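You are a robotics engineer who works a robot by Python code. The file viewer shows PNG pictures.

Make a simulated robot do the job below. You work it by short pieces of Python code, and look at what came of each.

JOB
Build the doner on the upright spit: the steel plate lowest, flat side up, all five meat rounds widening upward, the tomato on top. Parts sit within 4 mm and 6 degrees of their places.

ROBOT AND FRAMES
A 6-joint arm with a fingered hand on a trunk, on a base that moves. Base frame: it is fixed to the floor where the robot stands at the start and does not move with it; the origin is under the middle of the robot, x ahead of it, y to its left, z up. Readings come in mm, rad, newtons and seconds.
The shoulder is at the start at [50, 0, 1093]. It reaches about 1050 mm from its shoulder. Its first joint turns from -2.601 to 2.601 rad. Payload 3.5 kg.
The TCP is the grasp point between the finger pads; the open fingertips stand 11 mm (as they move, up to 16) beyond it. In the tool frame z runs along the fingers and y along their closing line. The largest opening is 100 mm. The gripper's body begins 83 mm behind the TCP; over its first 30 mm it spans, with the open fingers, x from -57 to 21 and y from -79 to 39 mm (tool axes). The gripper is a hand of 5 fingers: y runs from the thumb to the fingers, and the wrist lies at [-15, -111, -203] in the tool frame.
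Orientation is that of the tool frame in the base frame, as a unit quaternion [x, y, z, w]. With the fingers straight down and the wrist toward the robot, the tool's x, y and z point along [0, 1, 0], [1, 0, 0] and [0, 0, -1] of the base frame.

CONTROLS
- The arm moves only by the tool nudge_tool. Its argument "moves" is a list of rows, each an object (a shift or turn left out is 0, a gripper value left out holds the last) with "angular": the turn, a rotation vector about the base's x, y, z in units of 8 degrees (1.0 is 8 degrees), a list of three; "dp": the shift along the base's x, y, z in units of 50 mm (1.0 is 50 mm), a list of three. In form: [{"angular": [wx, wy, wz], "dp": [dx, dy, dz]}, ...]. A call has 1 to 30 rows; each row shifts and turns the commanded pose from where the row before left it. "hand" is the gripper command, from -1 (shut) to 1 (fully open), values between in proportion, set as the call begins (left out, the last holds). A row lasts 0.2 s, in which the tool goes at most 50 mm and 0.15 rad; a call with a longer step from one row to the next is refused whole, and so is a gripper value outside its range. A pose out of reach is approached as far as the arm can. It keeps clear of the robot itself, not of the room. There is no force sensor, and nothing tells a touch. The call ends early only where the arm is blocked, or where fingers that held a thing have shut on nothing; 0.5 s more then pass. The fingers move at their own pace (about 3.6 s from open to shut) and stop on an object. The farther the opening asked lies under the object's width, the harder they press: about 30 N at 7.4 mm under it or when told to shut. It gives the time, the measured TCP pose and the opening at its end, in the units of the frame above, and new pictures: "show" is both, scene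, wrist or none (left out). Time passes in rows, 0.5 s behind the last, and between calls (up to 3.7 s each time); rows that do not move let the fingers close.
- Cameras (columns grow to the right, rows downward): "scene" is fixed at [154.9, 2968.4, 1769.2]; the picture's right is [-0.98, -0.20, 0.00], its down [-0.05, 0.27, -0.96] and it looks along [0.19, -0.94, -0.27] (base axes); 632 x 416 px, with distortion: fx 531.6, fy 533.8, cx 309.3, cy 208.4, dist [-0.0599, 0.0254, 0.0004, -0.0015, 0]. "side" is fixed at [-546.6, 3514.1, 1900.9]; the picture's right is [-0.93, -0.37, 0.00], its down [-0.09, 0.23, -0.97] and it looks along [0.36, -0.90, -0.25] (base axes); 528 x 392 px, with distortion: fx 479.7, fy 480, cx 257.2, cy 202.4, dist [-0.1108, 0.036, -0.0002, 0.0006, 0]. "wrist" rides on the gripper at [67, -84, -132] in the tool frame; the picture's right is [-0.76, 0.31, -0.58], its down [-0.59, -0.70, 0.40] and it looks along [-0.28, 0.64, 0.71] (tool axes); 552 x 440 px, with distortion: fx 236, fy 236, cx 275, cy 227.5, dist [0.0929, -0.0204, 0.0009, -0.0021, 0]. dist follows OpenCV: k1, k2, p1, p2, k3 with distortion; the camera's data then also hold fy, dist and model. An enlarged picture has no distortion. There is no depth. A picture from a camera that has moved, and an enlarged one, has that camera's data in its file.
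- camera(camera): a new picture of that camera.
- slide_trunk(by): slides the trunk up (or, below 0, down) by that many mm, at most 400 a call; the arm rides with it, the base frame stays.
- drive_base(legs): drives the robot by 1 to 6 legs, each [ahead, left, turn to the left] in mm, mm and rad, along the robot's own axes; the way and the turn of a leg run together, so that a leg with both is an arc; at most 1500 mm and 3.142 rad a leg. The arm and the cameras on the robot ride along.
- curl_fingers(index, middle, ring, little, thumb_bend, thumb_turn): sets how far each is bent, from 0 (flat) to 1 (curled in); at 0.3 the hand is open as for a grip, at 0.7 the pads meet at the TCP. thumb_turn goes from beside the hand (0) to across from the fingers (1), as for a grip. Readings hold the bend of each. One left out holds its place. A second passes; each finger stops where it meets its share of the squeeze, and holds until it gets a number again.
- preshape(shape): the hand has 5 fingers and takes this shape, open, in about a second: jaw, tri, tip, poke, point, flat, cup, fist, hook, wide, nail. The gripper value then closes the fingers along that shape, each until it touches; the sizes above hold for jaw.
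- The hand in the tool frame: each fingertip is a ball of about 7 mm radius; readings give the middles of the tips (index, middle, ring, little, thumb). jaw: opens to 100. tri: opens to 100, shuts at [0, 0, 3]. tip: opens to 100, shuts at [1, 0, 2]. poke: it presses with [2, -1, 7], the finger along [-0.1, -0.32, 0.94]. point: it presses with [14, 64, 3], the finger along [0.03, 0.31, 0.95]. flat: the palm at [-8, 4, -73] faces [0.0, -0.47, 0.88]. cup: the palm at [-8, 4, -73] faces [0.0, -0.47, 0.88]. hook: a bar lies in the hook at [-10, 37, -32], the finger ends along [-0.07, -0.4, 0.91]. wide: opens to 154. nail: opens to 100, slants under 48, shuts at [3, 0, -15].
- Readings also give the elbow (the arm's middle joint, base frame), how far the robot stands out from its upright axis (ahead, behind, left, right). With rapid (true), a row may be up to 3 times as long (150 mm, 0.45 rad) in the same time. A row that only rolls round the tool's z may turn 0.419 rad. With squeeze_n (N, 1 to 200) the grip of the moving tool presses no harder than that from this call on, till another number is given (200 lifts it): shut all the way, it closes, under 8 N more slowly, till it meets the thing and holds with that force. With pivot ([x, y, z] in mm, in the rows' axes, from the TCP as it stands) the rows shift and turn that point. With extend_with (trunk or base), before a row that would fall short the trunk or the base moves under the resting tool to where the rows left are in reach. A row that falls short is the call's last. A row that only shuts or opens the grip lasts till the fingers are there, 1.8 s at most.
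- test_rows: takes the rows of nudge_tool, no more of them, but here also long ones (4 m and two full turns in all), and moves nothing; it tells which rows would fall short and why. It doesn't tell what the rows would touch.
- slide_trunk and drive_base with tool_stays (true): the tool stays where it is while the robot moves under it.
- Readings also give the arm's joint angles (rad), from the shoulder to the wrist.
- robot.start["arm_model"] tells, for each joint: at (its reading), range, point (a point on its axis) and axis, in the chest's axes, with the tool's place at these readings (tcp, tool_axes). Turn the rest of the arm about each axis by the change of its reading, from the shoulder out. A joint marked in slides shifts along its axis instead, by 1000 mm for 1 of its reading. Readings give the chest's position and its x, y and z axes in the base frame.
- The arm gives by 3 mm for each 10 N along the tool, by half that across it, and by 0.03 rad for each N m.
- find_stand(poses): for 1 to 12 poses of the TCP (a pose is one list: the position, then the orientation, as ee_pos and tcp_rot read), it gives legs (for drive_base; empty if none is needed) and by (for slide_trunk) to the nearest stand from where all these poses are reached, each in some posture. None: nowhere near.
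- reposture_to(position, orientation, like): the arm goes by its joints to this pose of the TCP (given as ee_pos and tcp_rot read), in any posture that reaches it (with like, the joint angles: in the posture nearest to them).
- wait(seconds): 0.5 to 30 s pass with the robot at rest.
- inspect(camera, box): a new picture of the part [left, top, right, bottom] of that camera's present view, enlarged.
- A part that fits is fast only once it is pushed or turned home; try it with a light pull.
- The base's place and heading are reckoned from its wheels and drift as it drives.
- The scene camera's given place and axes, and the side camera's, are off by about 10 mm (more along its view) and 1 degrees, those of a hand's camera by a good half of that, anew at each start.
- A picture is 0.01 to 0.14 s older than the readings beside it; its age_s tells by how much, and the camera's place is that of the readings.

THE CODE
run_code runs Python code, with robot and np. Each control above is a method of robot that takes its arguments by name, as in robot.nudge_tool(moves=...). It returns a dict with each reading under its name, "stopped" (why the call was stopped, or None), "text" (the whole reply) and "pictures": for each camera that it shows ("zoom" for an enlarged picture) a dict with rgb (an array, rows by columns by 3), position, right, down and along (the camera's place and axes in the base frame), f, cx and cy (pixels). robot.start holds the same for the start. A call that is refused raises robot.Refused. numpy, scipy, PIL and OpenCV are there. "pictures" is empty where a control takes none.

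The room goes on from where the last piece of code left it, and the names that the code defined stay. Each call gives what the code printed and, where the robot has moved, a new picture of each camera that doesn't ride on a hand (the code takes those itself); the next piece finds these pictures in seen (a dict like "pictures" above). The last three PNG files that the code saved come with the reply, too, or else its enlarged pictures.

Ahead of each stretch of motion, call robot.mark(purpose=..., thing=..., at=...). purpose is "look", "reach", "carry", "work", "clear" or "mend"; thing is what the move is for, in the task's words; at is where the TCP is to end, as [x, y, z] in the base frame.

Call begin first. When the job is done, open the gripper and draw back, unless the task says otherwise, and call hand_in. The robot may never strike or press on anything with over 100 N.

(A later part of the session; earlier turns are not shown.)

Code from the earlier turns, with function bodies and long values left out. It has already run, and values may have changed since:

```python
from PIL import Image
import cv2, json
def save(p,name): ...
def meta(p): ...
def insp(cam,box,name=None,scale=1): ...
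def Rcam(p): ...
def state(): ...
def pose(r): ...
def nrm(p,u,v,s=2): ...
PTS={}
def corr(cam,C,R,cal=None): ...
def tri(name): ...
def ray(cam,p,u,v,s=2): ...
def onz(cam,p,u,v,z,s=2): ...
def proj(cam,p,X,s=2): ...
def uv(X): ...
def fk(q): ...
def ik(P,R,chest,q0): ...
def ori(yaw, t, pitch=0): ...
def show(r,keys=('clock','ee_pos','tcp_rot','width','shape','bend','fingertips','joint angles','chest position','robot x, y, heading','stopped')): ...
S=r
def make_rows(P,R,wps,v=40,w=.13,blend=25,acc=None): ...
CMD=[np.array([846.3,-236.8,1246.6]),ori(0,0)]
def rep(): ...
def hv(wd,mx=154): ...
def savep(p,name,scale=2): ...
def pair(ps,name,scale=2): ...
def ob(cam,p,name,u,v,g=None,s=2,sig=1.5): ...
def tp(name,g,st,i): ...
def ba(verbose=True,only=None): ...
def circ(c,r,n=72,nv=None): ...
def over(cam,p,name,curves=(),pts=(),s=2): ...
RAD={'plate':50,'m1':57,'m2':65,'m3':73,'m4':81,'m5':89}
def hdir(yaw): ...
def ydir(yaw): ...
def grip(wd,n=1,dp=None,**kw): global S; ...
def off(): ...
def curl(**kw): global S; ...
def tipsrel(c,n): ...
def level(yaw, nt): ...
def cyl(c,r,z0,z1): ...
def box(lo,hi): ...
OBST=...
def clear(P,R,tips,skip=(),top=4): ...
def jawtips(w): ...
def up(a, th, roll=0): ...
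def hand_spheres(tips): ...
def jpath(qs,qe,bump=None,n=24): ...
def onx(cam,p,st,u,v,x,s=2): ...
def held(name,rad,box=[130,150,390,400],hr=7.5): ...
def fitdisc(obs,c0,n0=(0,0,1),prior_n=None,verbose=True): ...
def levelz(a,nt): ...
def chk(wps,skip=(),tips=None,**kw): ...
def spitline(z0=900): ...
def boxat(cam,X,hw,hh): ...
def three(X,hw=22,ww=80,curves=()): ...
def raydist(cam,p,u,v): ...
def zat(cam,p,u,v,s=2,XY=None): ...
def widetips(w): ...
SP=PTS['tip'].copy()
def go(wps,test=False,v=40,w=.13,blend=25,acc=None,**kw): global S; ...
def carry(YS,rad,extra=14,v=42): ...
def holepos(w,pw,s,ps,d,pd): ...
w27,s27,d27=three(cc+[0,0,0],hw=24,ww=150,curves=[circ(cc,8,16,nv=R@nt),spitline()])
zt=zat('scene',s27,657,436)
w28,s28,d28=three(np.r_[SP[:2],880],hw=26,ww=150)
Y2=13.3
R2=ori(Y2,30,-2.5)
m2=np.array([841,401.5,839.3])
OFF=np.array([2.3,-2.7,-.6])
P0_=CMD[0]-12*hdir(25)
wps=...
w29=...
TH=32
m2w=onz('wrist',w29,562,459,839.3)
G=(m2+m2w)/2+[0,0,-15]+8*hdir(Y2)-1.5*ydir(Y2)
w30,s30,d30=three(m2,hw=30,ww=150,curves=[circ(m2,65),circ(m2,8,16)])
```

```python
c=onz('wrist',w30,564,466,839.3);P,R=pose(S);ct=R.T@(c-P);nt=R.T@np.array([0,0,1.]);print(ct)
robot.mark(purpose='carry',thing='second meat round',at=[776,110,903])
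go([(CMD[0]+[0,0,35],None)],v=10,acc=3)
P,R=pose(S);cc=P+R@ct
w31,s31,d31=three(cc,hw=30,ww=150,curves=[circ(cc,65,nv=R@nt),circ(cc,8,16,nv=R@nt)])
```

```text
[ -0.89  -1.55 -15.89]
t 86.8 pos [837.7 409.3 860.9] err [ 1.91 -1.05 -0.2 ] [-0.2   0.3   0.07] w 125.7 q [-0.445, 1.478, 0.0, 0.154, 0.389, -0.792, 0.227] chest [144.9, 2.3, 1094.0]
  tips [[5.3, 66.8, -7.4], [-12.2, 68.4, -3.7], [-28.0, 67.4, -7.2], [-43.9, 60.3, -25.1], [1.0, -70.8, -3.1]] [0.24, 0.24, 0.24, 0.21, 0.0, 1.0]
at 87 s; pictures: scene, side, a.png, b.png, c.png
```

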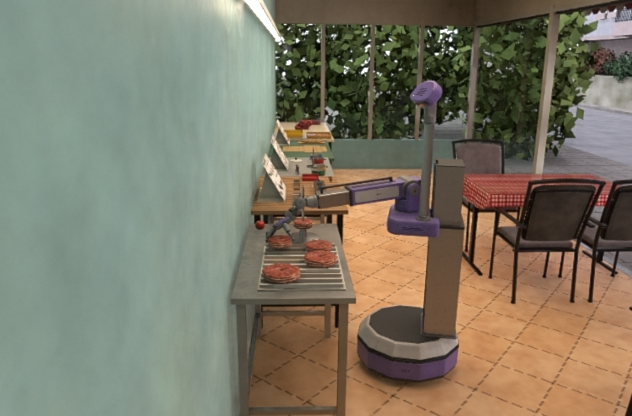

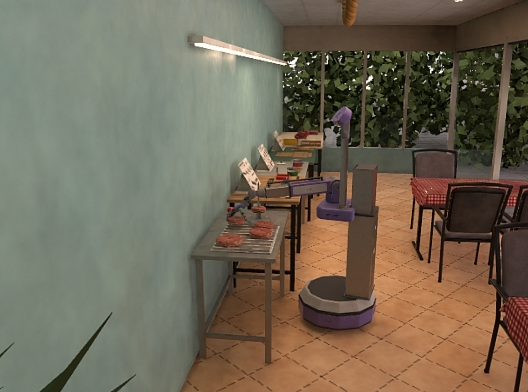

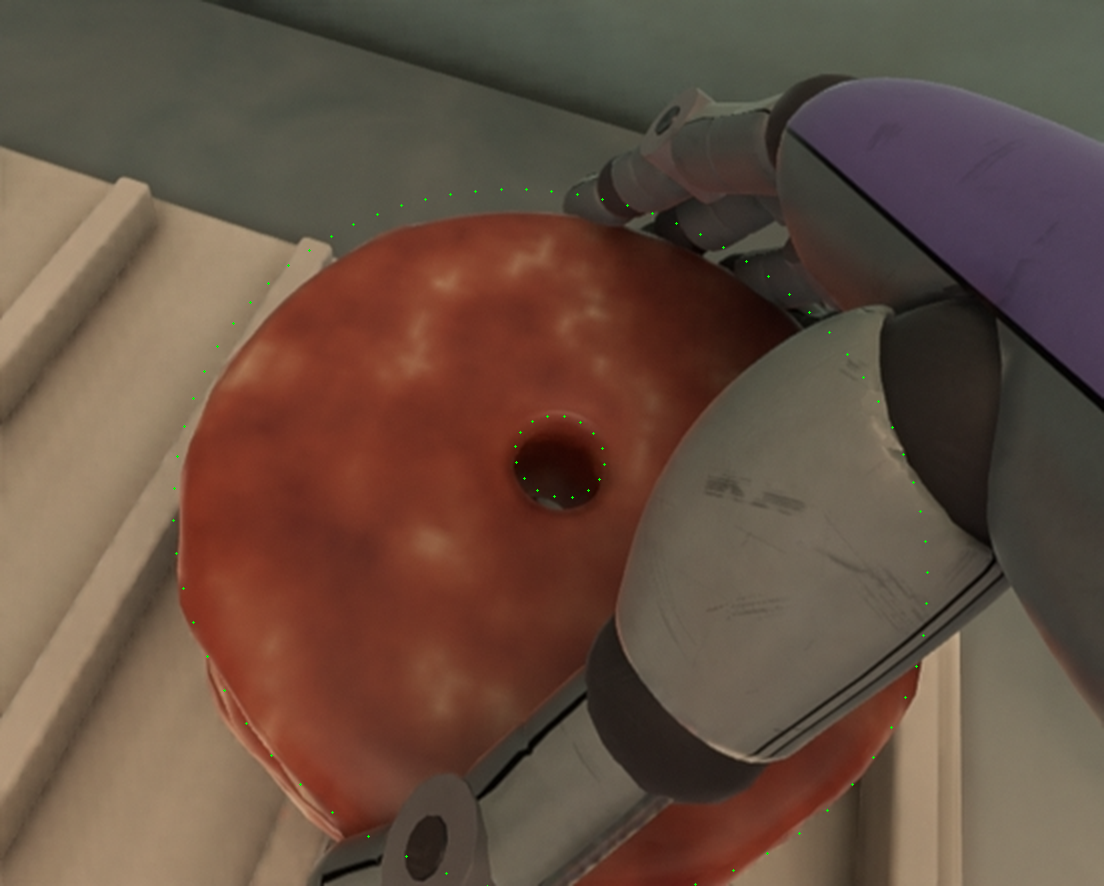

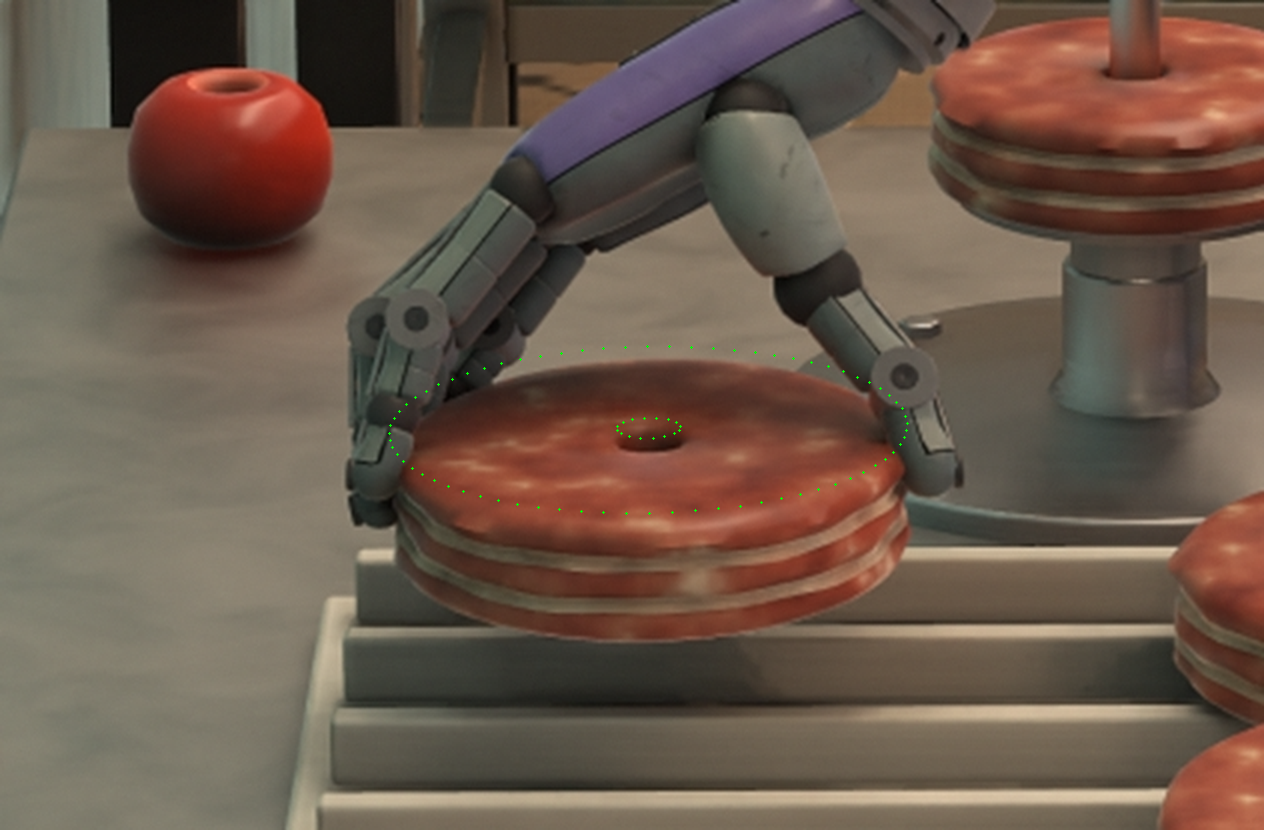

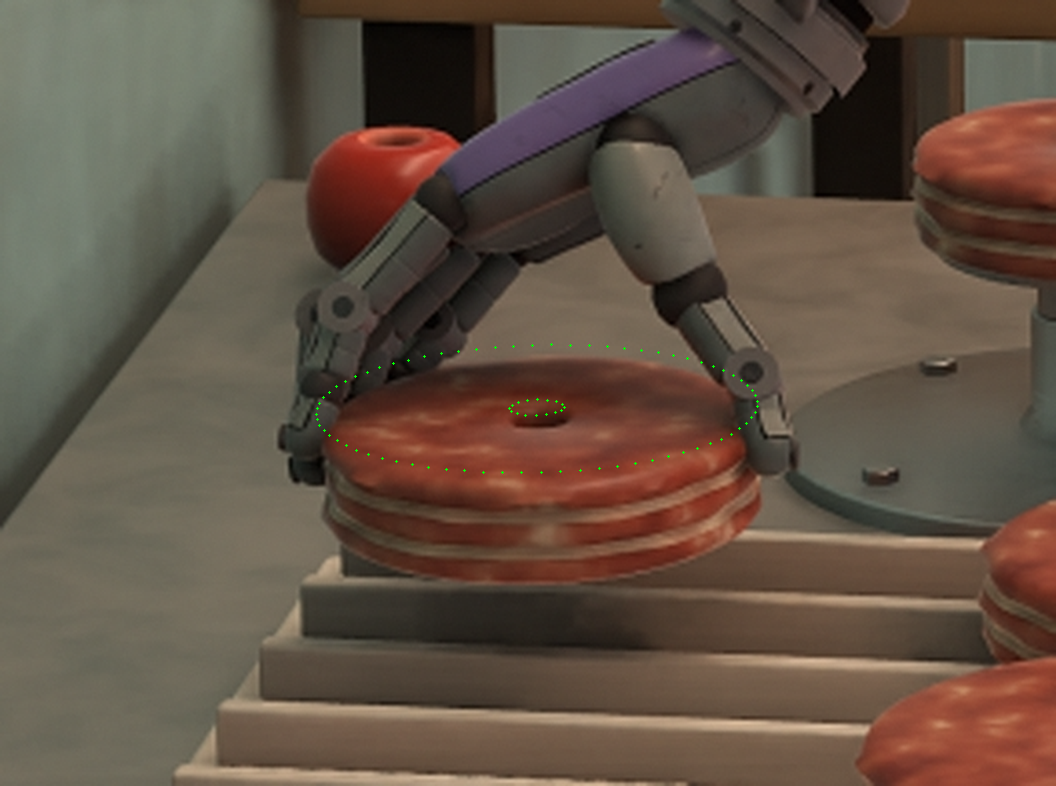

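```python
BOXH=[170,200,350,400]
def snap(): return insp('wrist',BOXH)
def flow(a,b,rad):
    P,R=pose(S);X=np.r_[circ(P+R@ct,rad*.7,12,R@nt)[:-1],circ(P+R@ct,rad*.3,6,R@nt)[:-1]];T=(X-P)@R
    X=X[T[:,0]>2];p=proj('wrist',b,X,1).astype(np.float32)
    def g(i):
        x=np.log(np.asarray(i['rgb']).astype(np.float32)[...,1]+8);x=cv2.GaussianBlur(x,(0,0),1.5)-cv2.GaussianBlur(x,(0,0),10);return np.clip(128+400*x,0,255).astype(np.uint8)
    q,st,_=cv2.calcOpticalFlowPyrLK(g(a),g(b),p,None,winSize=(41,41),maxLevel=2)
    print('flow mm',((q-p)[st.ravel()==1]*150/a['f']).round(1).tolist())
h0=snap()
go([(CMD[0]+[-3,-20,45],None)],v=12,acc=4)
h1=snap();flow(h0,h1,65)
```

```text
t 88.6 pos [835.6 388.4 904.3] err [ 2.81 -1.95 -1.8 ] [-0.2   0.3   0.07] w 126.3 q [-0.417, 1.548, 0.0, 0.14, 0.387, -0.866, 0.227] chest [144.9, 2.2, 1094.0]
  tips [[6.5, 66.2, -6.8], [-10.3, 67.3, -3.1], [-28.1, 66.0, -5.8], [-43.9, 60.3, -25.1], [-0.5, -71.1, -3.3]] [0.25, 0.24, 0.25, 0.21, 0.0, 1.0]
flow mm [[-0.30000001192092896, 0.20000000298023224], [-0.30000001192092896, 0.30000001192092896], [-0.30000001192092896, 0.4000000059604645], [-0.20000000298023224, 0.800000011920929], [0.10000000149011612, 1.100000023841858], [0.4000000059604645, 1.5], [0.10000000149011612, 0.699999988079071], [-0.10000000149011612, 0.8999999761581421], [0.10000000149011612, 1.100000023841858]]
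at 89 s; pictures: scene, side, 203_zoom.png, 206_zoom.png
```

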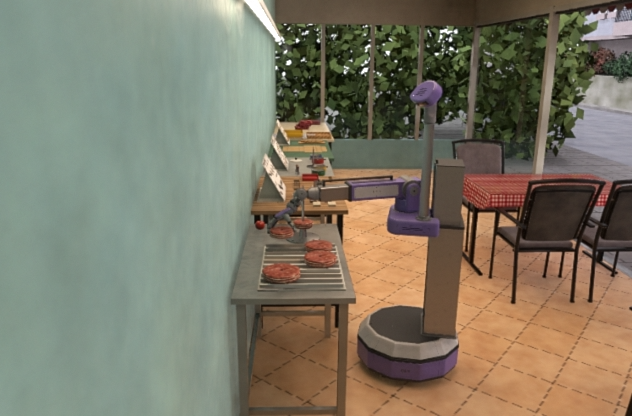

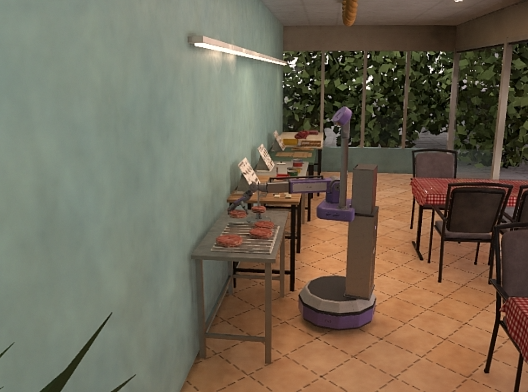

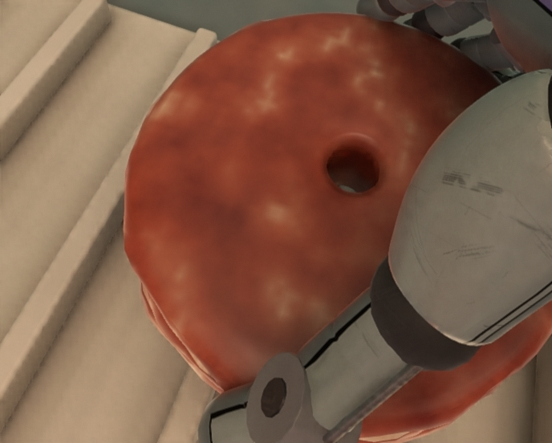

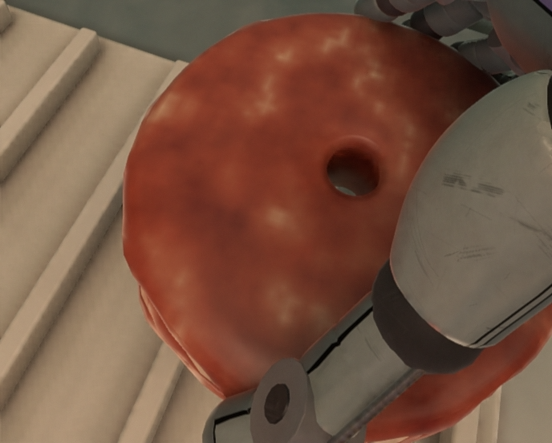

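```python
P,R=pose(S);cc=P+R@ct
w32,s32,d32=three(cc,hw=30,ww=150)
def crop(p,c,hw=90,k=6):
    im=Image.fromarray(np.asarray(p['rgb']).astype(np.uint8));return im.resize((hw*k,hw*k),Image.LANCZOS,box=(c[0]/2-hw/2,c[1]/2-hw/2,c[0]/2+hw/2,c[1]/2+hw/2))
o=Image.new('RGB',(1620,1080))
for i,p in enumerate([s30,s31,s32]): o.paste(crop(p,(900,450)),(540*i,0));o.paste(crop(p,(410,470)),(540*i,540))
o.save('c.png');print(s30['f'],s31['f'],s32['f'])
```

```text
5532.2 5593.5 5601.4
at 89 s; pictures: a.png, b.png, c.png
```

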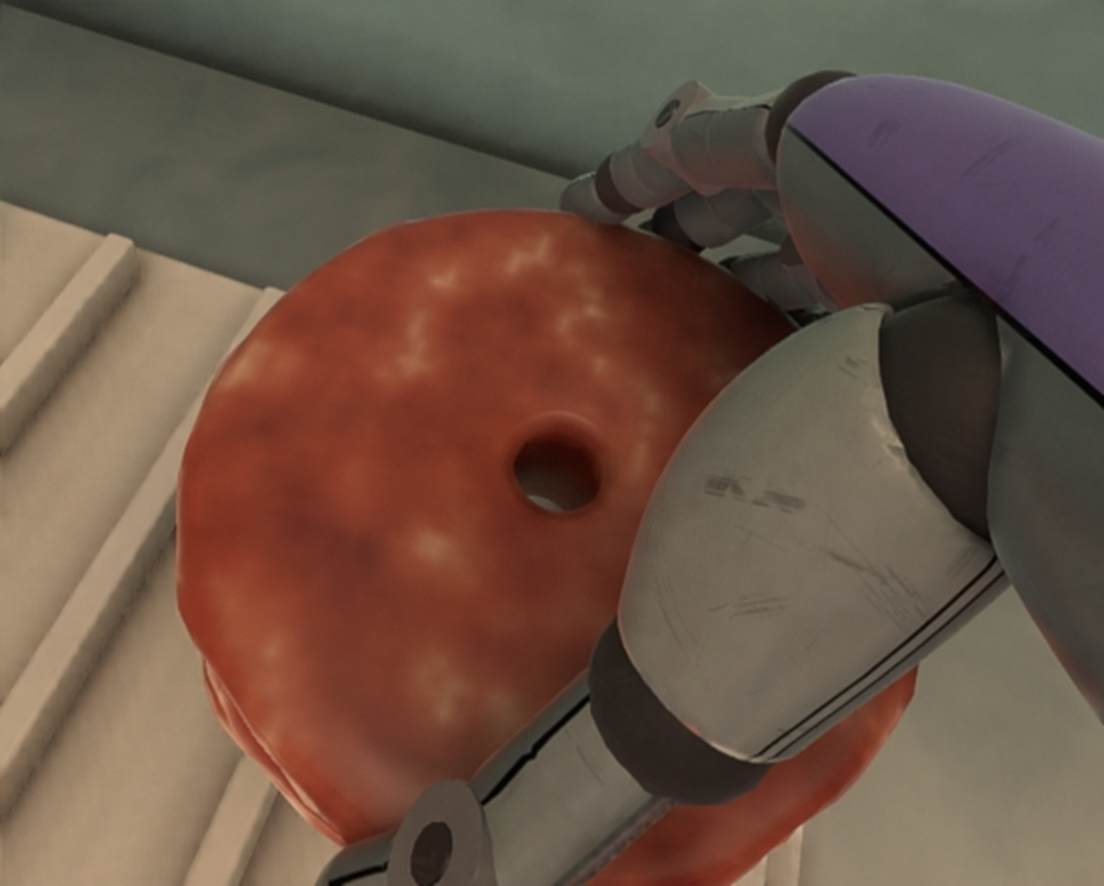

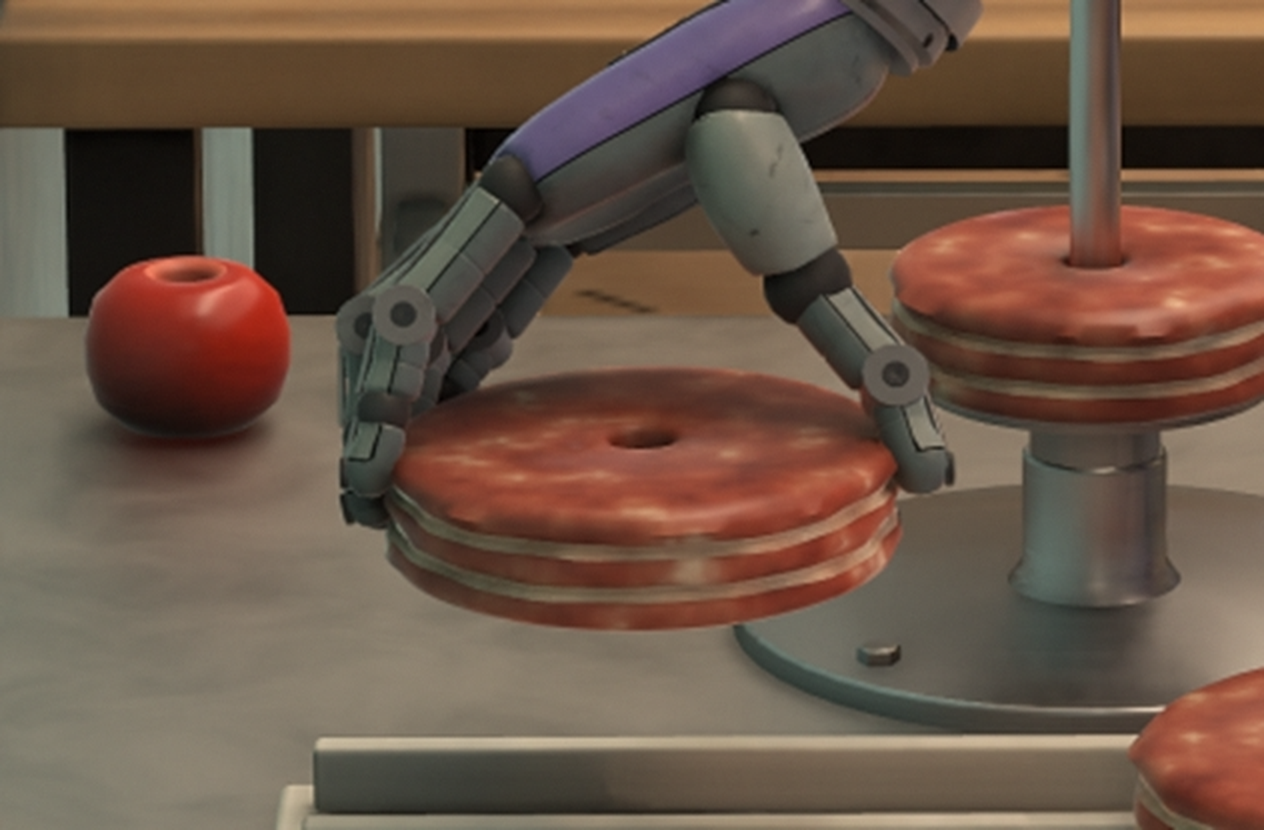

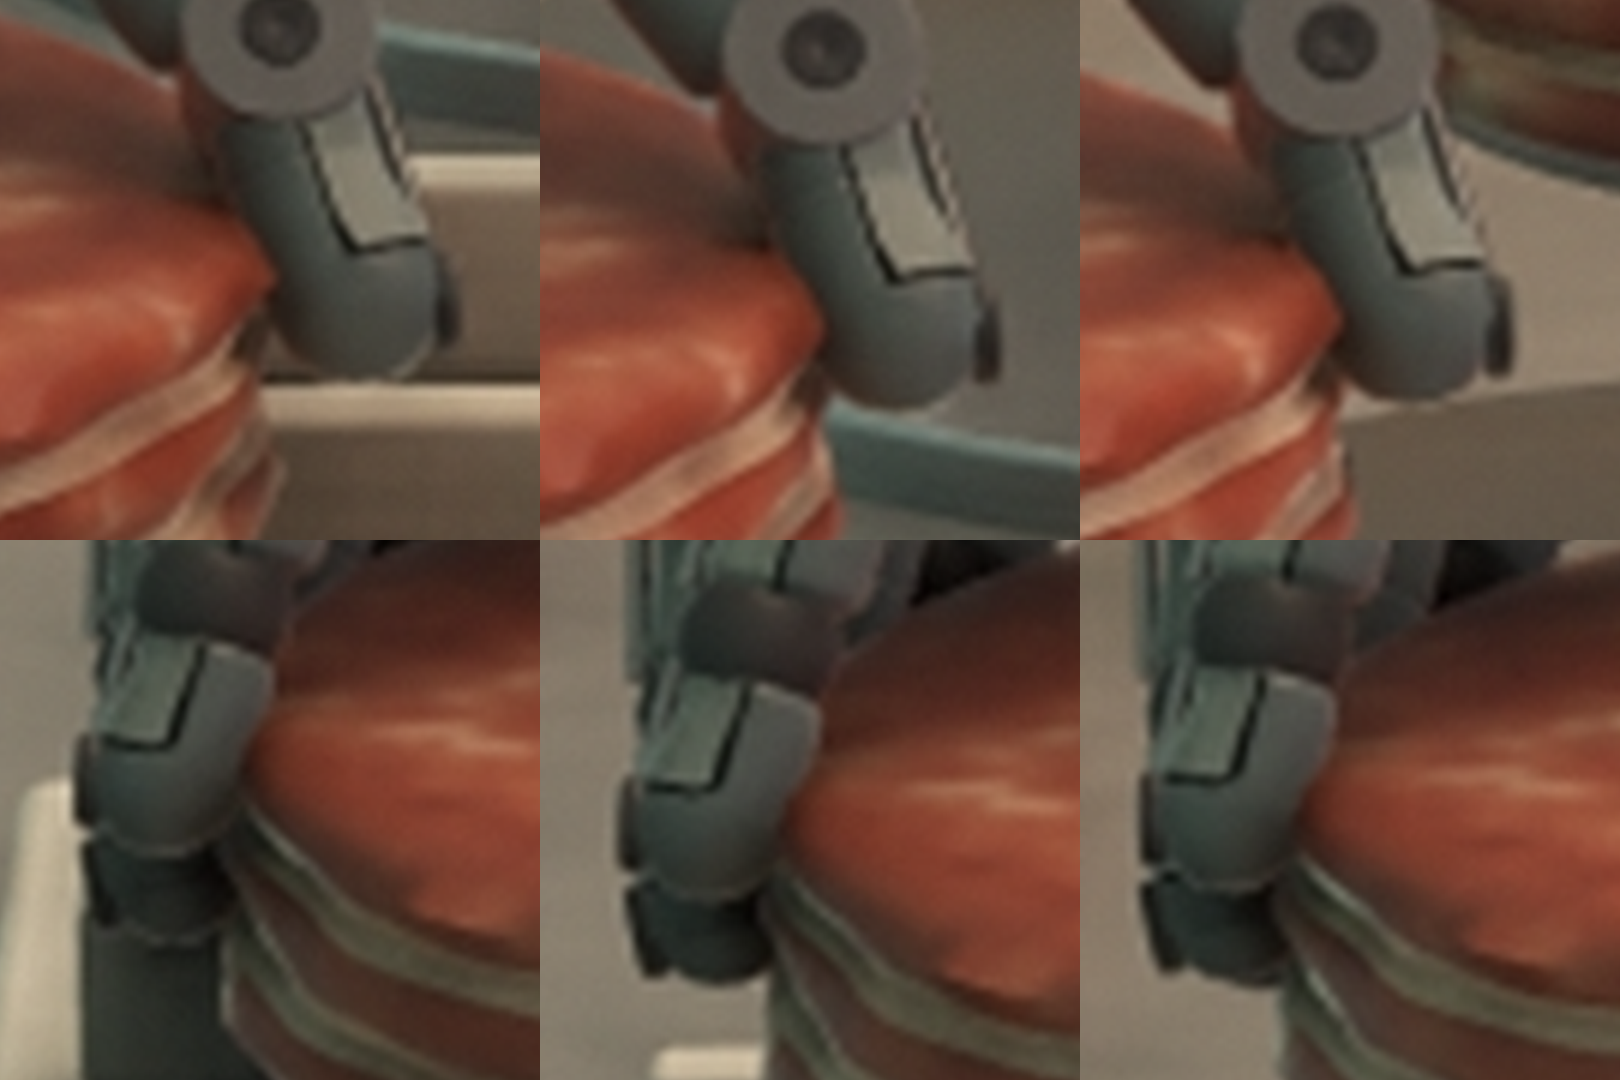

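```python
hc=holepos(w32,(558,469),s32,(643,437),d32,None)
P,R=pose(S);ct=R.T@(hc-P);nt=R.T@(np.array([0,0,1.])+.02*hdir(Y2))
Rs=level(25,nt);Ptop=np.r_[SP[:2],SP[2]+TH+10]-Rs@ct-np.array([2.2,-2.0,0])
wps=[(np.array([815,290,Ptop[2]+14]),None),(Ptop+[0,0,14],Rs),(Ptop,Rs)]
chk(wps,skip=('m2',),v=36,blend=25,acc=7)
if go(wps,v=36,blend=25,acc=7):
    P,R=pose(S);cc=P+R@ct;flow(h1,snap(),65)
    w33,s33,d33=three(cc+[0,0,-25],hw=24,ww=150,curves=[circ(cc,8,16,nv=R@nt),spitline()])
```

```text
hole [835.04 378.84 915.49] rel spit [  56.71  273.8  -179.45] tool [ -2.45  -3.3  -14.14]
17 rows; q end [ 0.06  1.93  0.    0.1   0.69 -1.54 -0.18] margins [2.14 0.45 0.1  2.18 0.46 2.76] [(59.4, 'spit', 'ring'), (78.9, 'rib2', 'ring'), (82.3, 'm3', 'thumb'), (92.6, 'rib1', 'little'), (157.4, 'wall', 'middle')]
t 92.4 pos [ 774.8  115.2 1123.7] err [ 0.14 -1.52 -2.24] [-0.11  0.2  -0.08] w 126.4 q [0.066, 1.932, 0.0, 0.096, 0.684, -1.545, -0.182] chest [144.0, 1.6, 1093.5]
  tips [[6.5, 66.2, -6.8], [-11.3, 65.4, -2.7], [-27.2, 64.9, -5.4], [-43.9, 60.3, -25.1], [0.0, -71.6, -2.9]] [0.25, 0.25, 0.26, 0.21, 0.0, 1.0]
flow mm [[-0.4000000059604645, 0.4000000059604645], [-0.5, 0.30000001192092896], [-0.6000000238418579, 0.20000000298023224], [-0.699999988079071, 0.10000000149011612], [-0.800000011920929, 0.10000000149011612], [-0.699999988079071, -0.4000000059604645], [-0.6000000238418579, 0.4000000059604645], [-0.5, 0.20000000298023224], [-0.699999988079071, 0.4000000059604645]]
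at 92 s; pictures: scene, side, a.png, b.png, c.png
```

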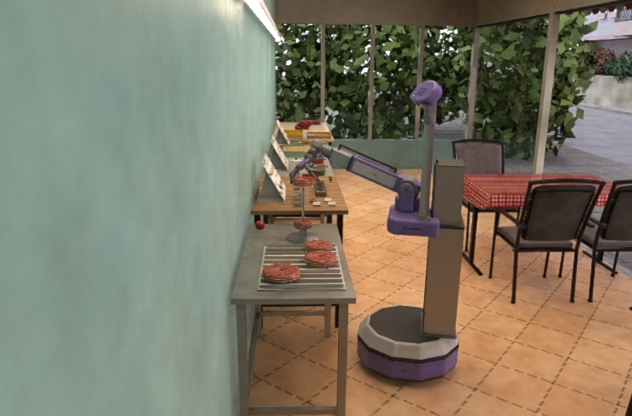

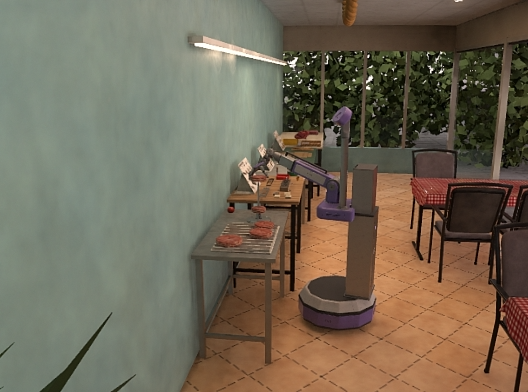

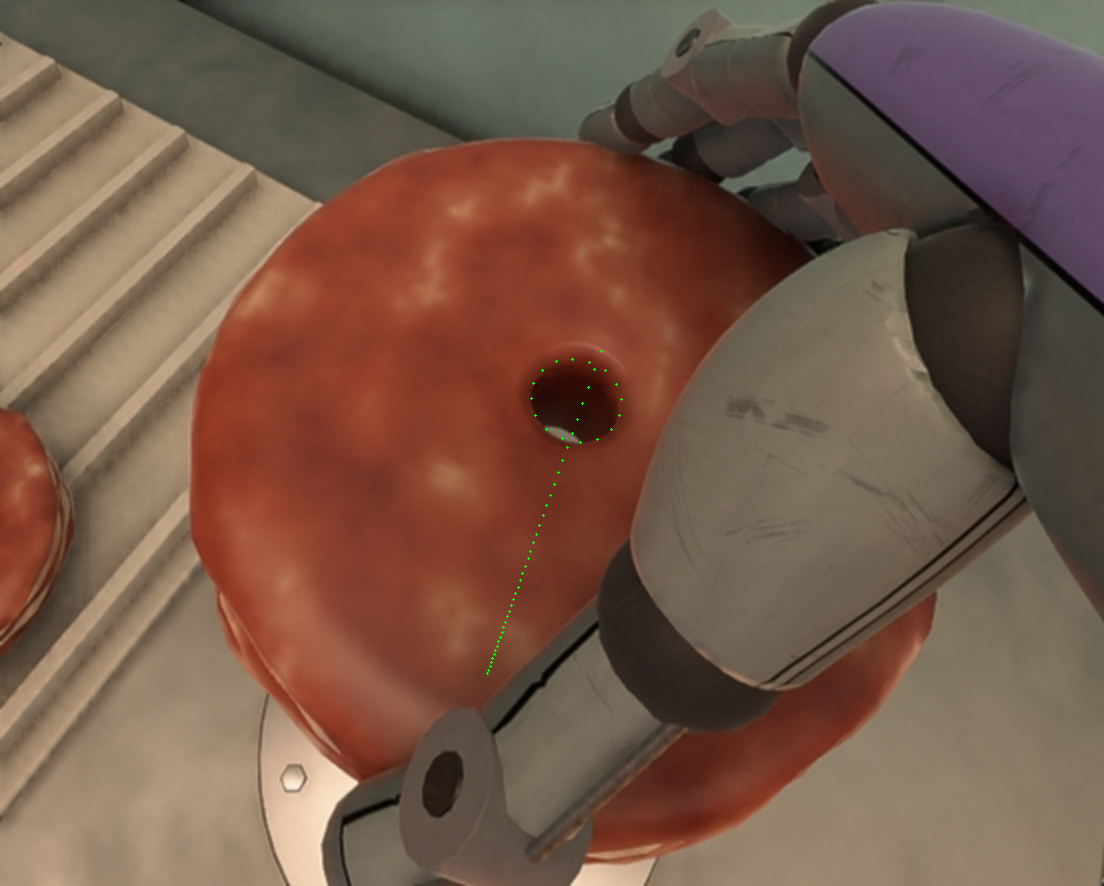

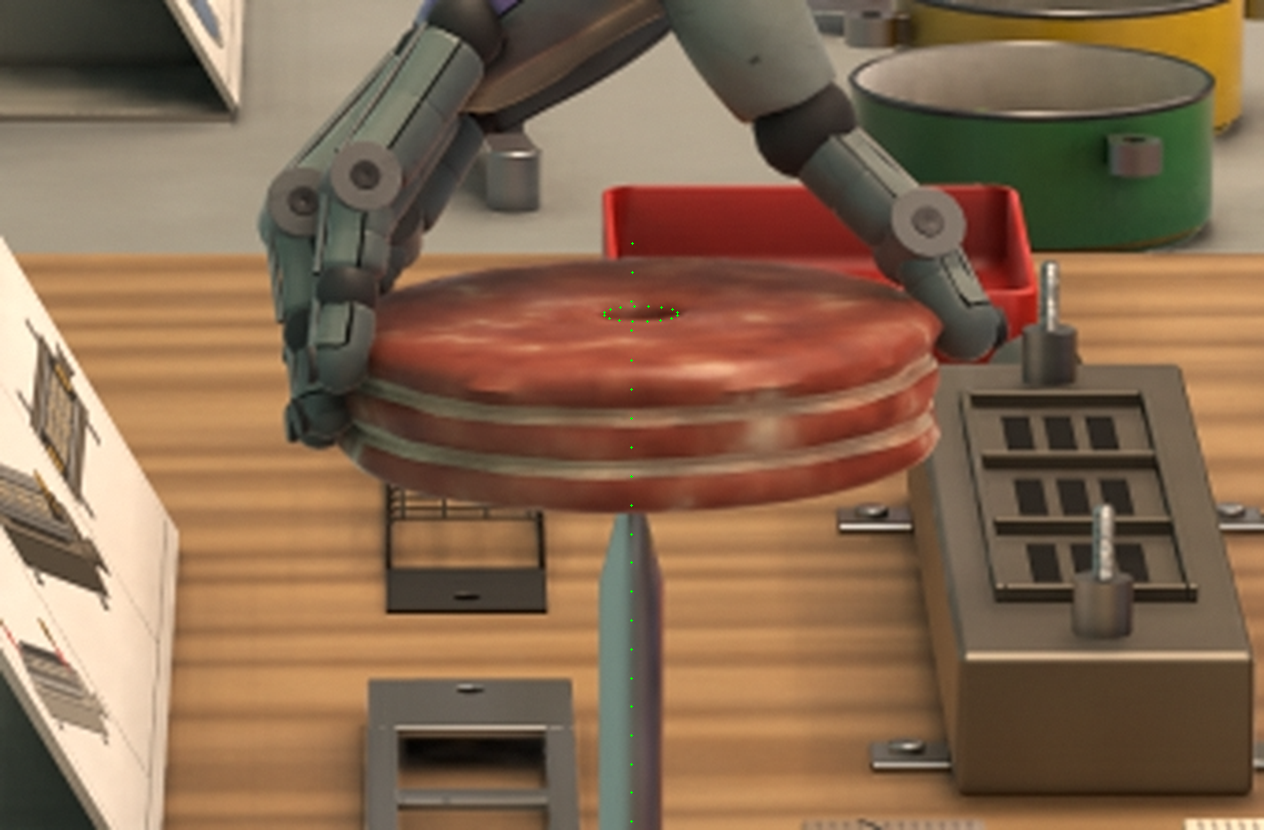

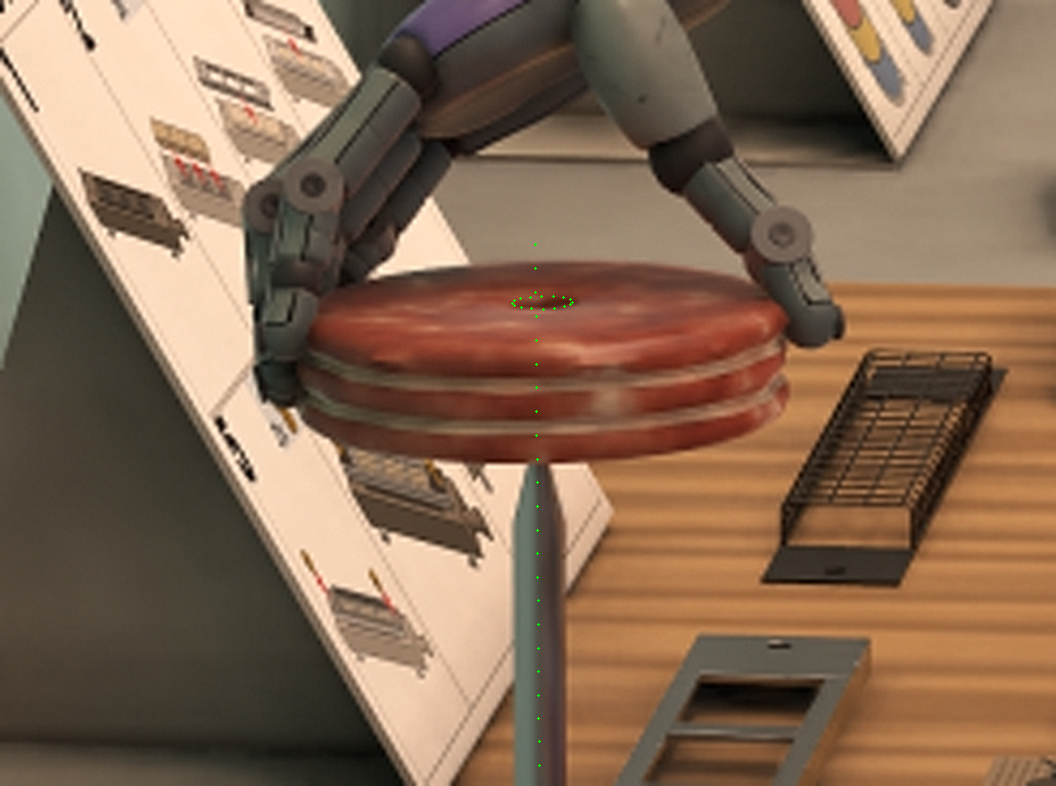

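```python
hc=holepos(w33,(576,400),s33,(642,313),d33,(546,302))
eb=onz('wrist',w33,293,778,PTS['b4'][2])-PTS['b4'];print(eb)
dx=SP-hc;dx[1]+=.5*eb[1];dx[2]=-2;print(dx)
P1=CMD[0]+dx
go([(P1,None),(P1+[0,0,-72],None)],v=9,acc=3,blend=1)
P,R=pose(S);cc=P+R@ct
w34,s34,d34=three(cc+[0,0,0],hw=24,ww=150,curves=[circ(cc,8,16,nv=R@nt),spitline()])
```

```text
hole [ 775.81  105.38 1134.96] rel spit [-2.52  0.34 40.01] tool [ -2.3   -3.82 -14.29]
[-0.36 -3.05  0.  ]
[ 2.52 -1.86 -2.  ]
t 94.9 pos [ 778.4  112.5 1049.8] err [ 1.22 -2.36 -2.14] [-0.12  0.17 -0.02] w 125.8 q [0.07, 1.805, 0.0, 0.079, 0.691, -1.449, -0.267] chest [143.6, 1.7, 1093.5]
  tips [[6.6, 66.0, -6.5], [-12.0, 65.9, -2.9], [-28.0, 65.2, -4.9], [-43.9, 60.3, -25.1], [1.1, -71.6, -2.5]] [0.25, 0.25, 0.26, 0.21, 0.0, 1.0]
at 95 s; pictures: scene, side, a.png, b.png, c.png
```

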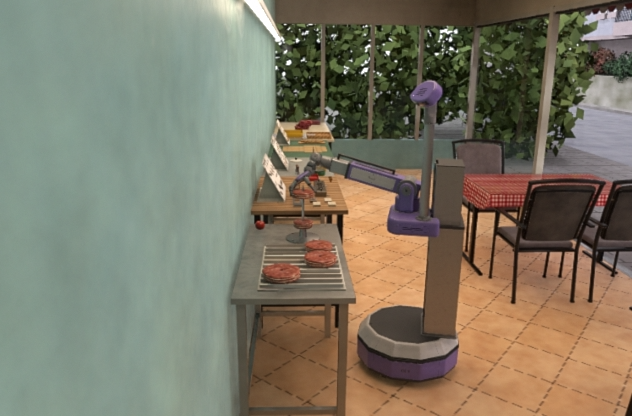

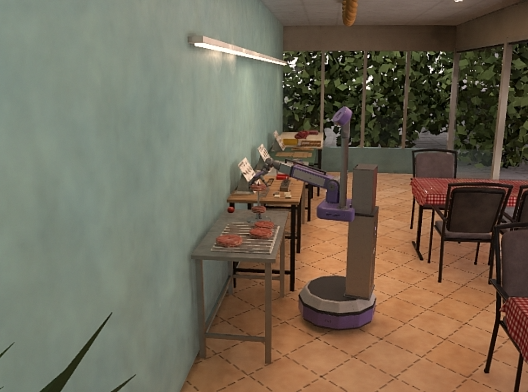

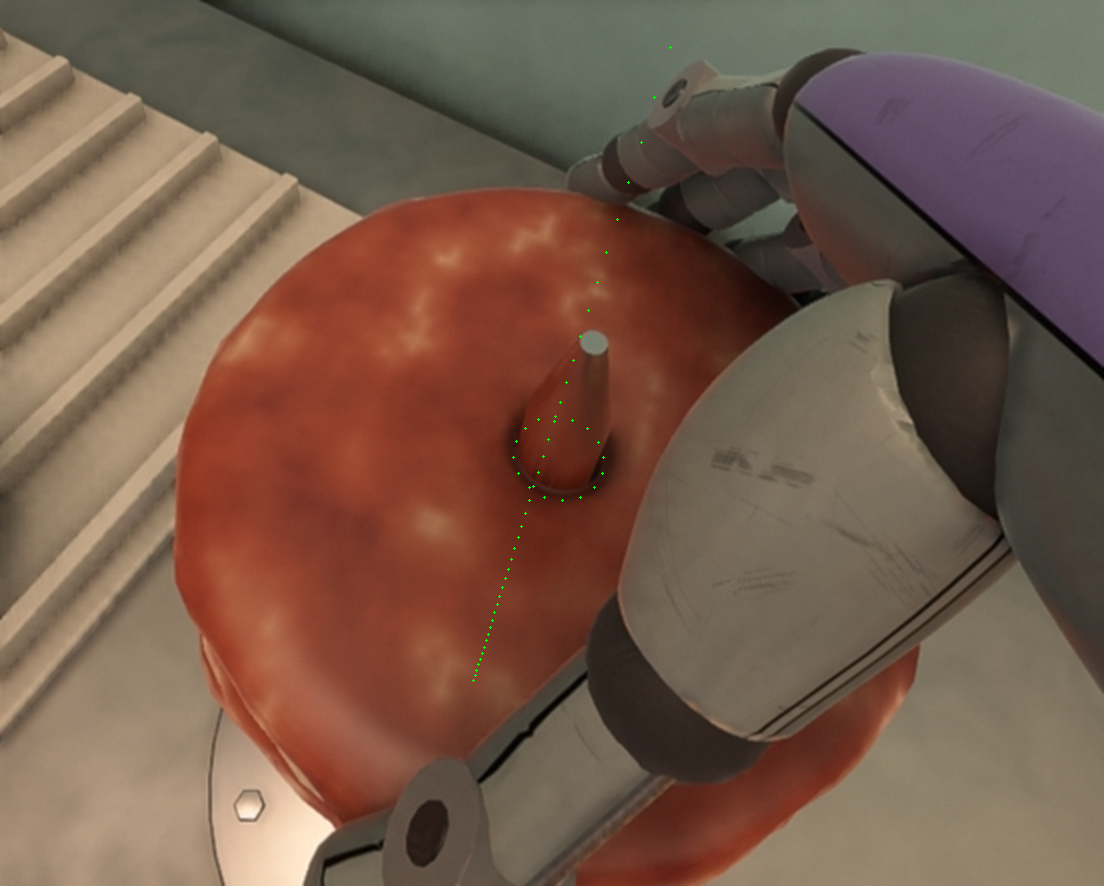

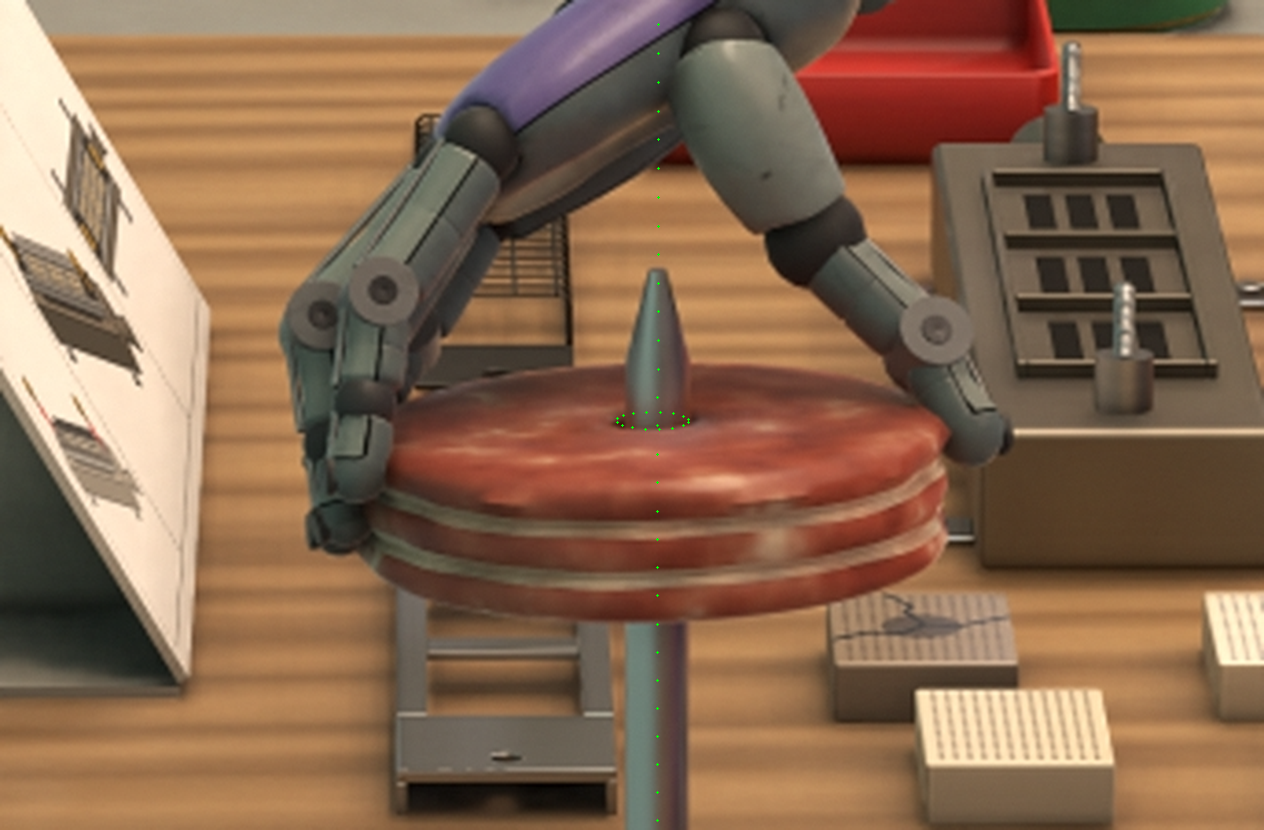

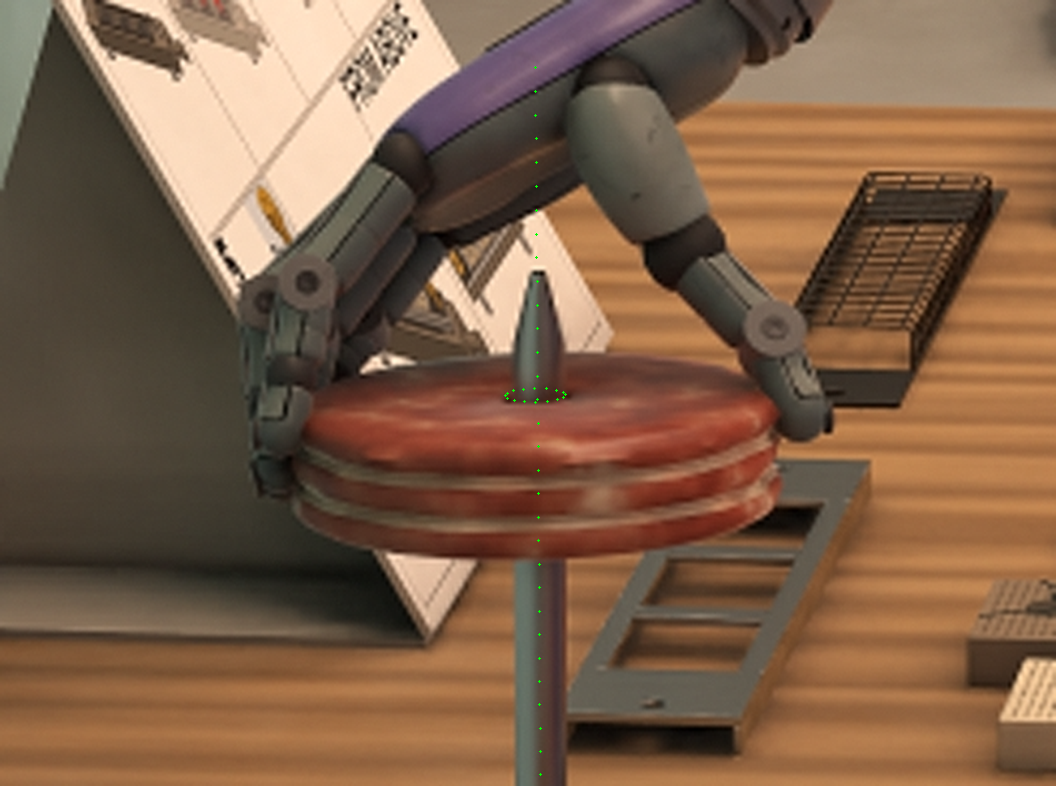

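```python
zt=zat('scene',s34,657,422);print(zt)
go([(CMD[0]+[0,0,916.6-zt],None)],v=25,acc=6)
robot.mark(purpose='clear',thing='second meat round',at=(CMD[0]+[0,0,220]).tolist())
grip(154,n=2)
w35,s35,d35=three(np.r_[SP[:2],905],hw=26,ww=150)
```

```text
1061.1441933832768
t 97.2 pos [777.5 111.5 908.1] err [ 0.32 -3.36  0.7 ] [-0.27  0.14 -0.01] w 125.9 q [0.072, 1.545, 0.0, 0.061, 0.73, -1.251, -0.443] chest [143.9, 1.7, 1093.5]
  tips [[5.7, 64.9, -7.4], [-12.0, 65.9, -2.9], [-28.0, 65.2, -4.9], [-43.9, 60.3, -25.1], [-0.3, -72.2, -2.9]] [0.25, 0.25, 0.26, 0.21, 0.0, 1.0]
t 99.0 pos [777.1 111.8 908.3] err [-0.08 -3.06  0.9 ] [-0.29  0.18 -0.16] w 153.9 q [0.07, 1.546, 0.0, 0.061, 0.728, -1.251, -0.44] chest [143.7, 1.6, 1093.5]
  tips [[6.0, 81.6, -20.1], [-11.4, 84.1, -15.9], [-28.3, 84.8, -19.7], [-46.7, 76.1, -43.2], [-0.1, -85.4, -14.8]] [0.11, 0.13, 0.1, 0.0, 0.0, 1.0]
at 99 s; pictures: scene, side, a.png, b.png, c.png
```

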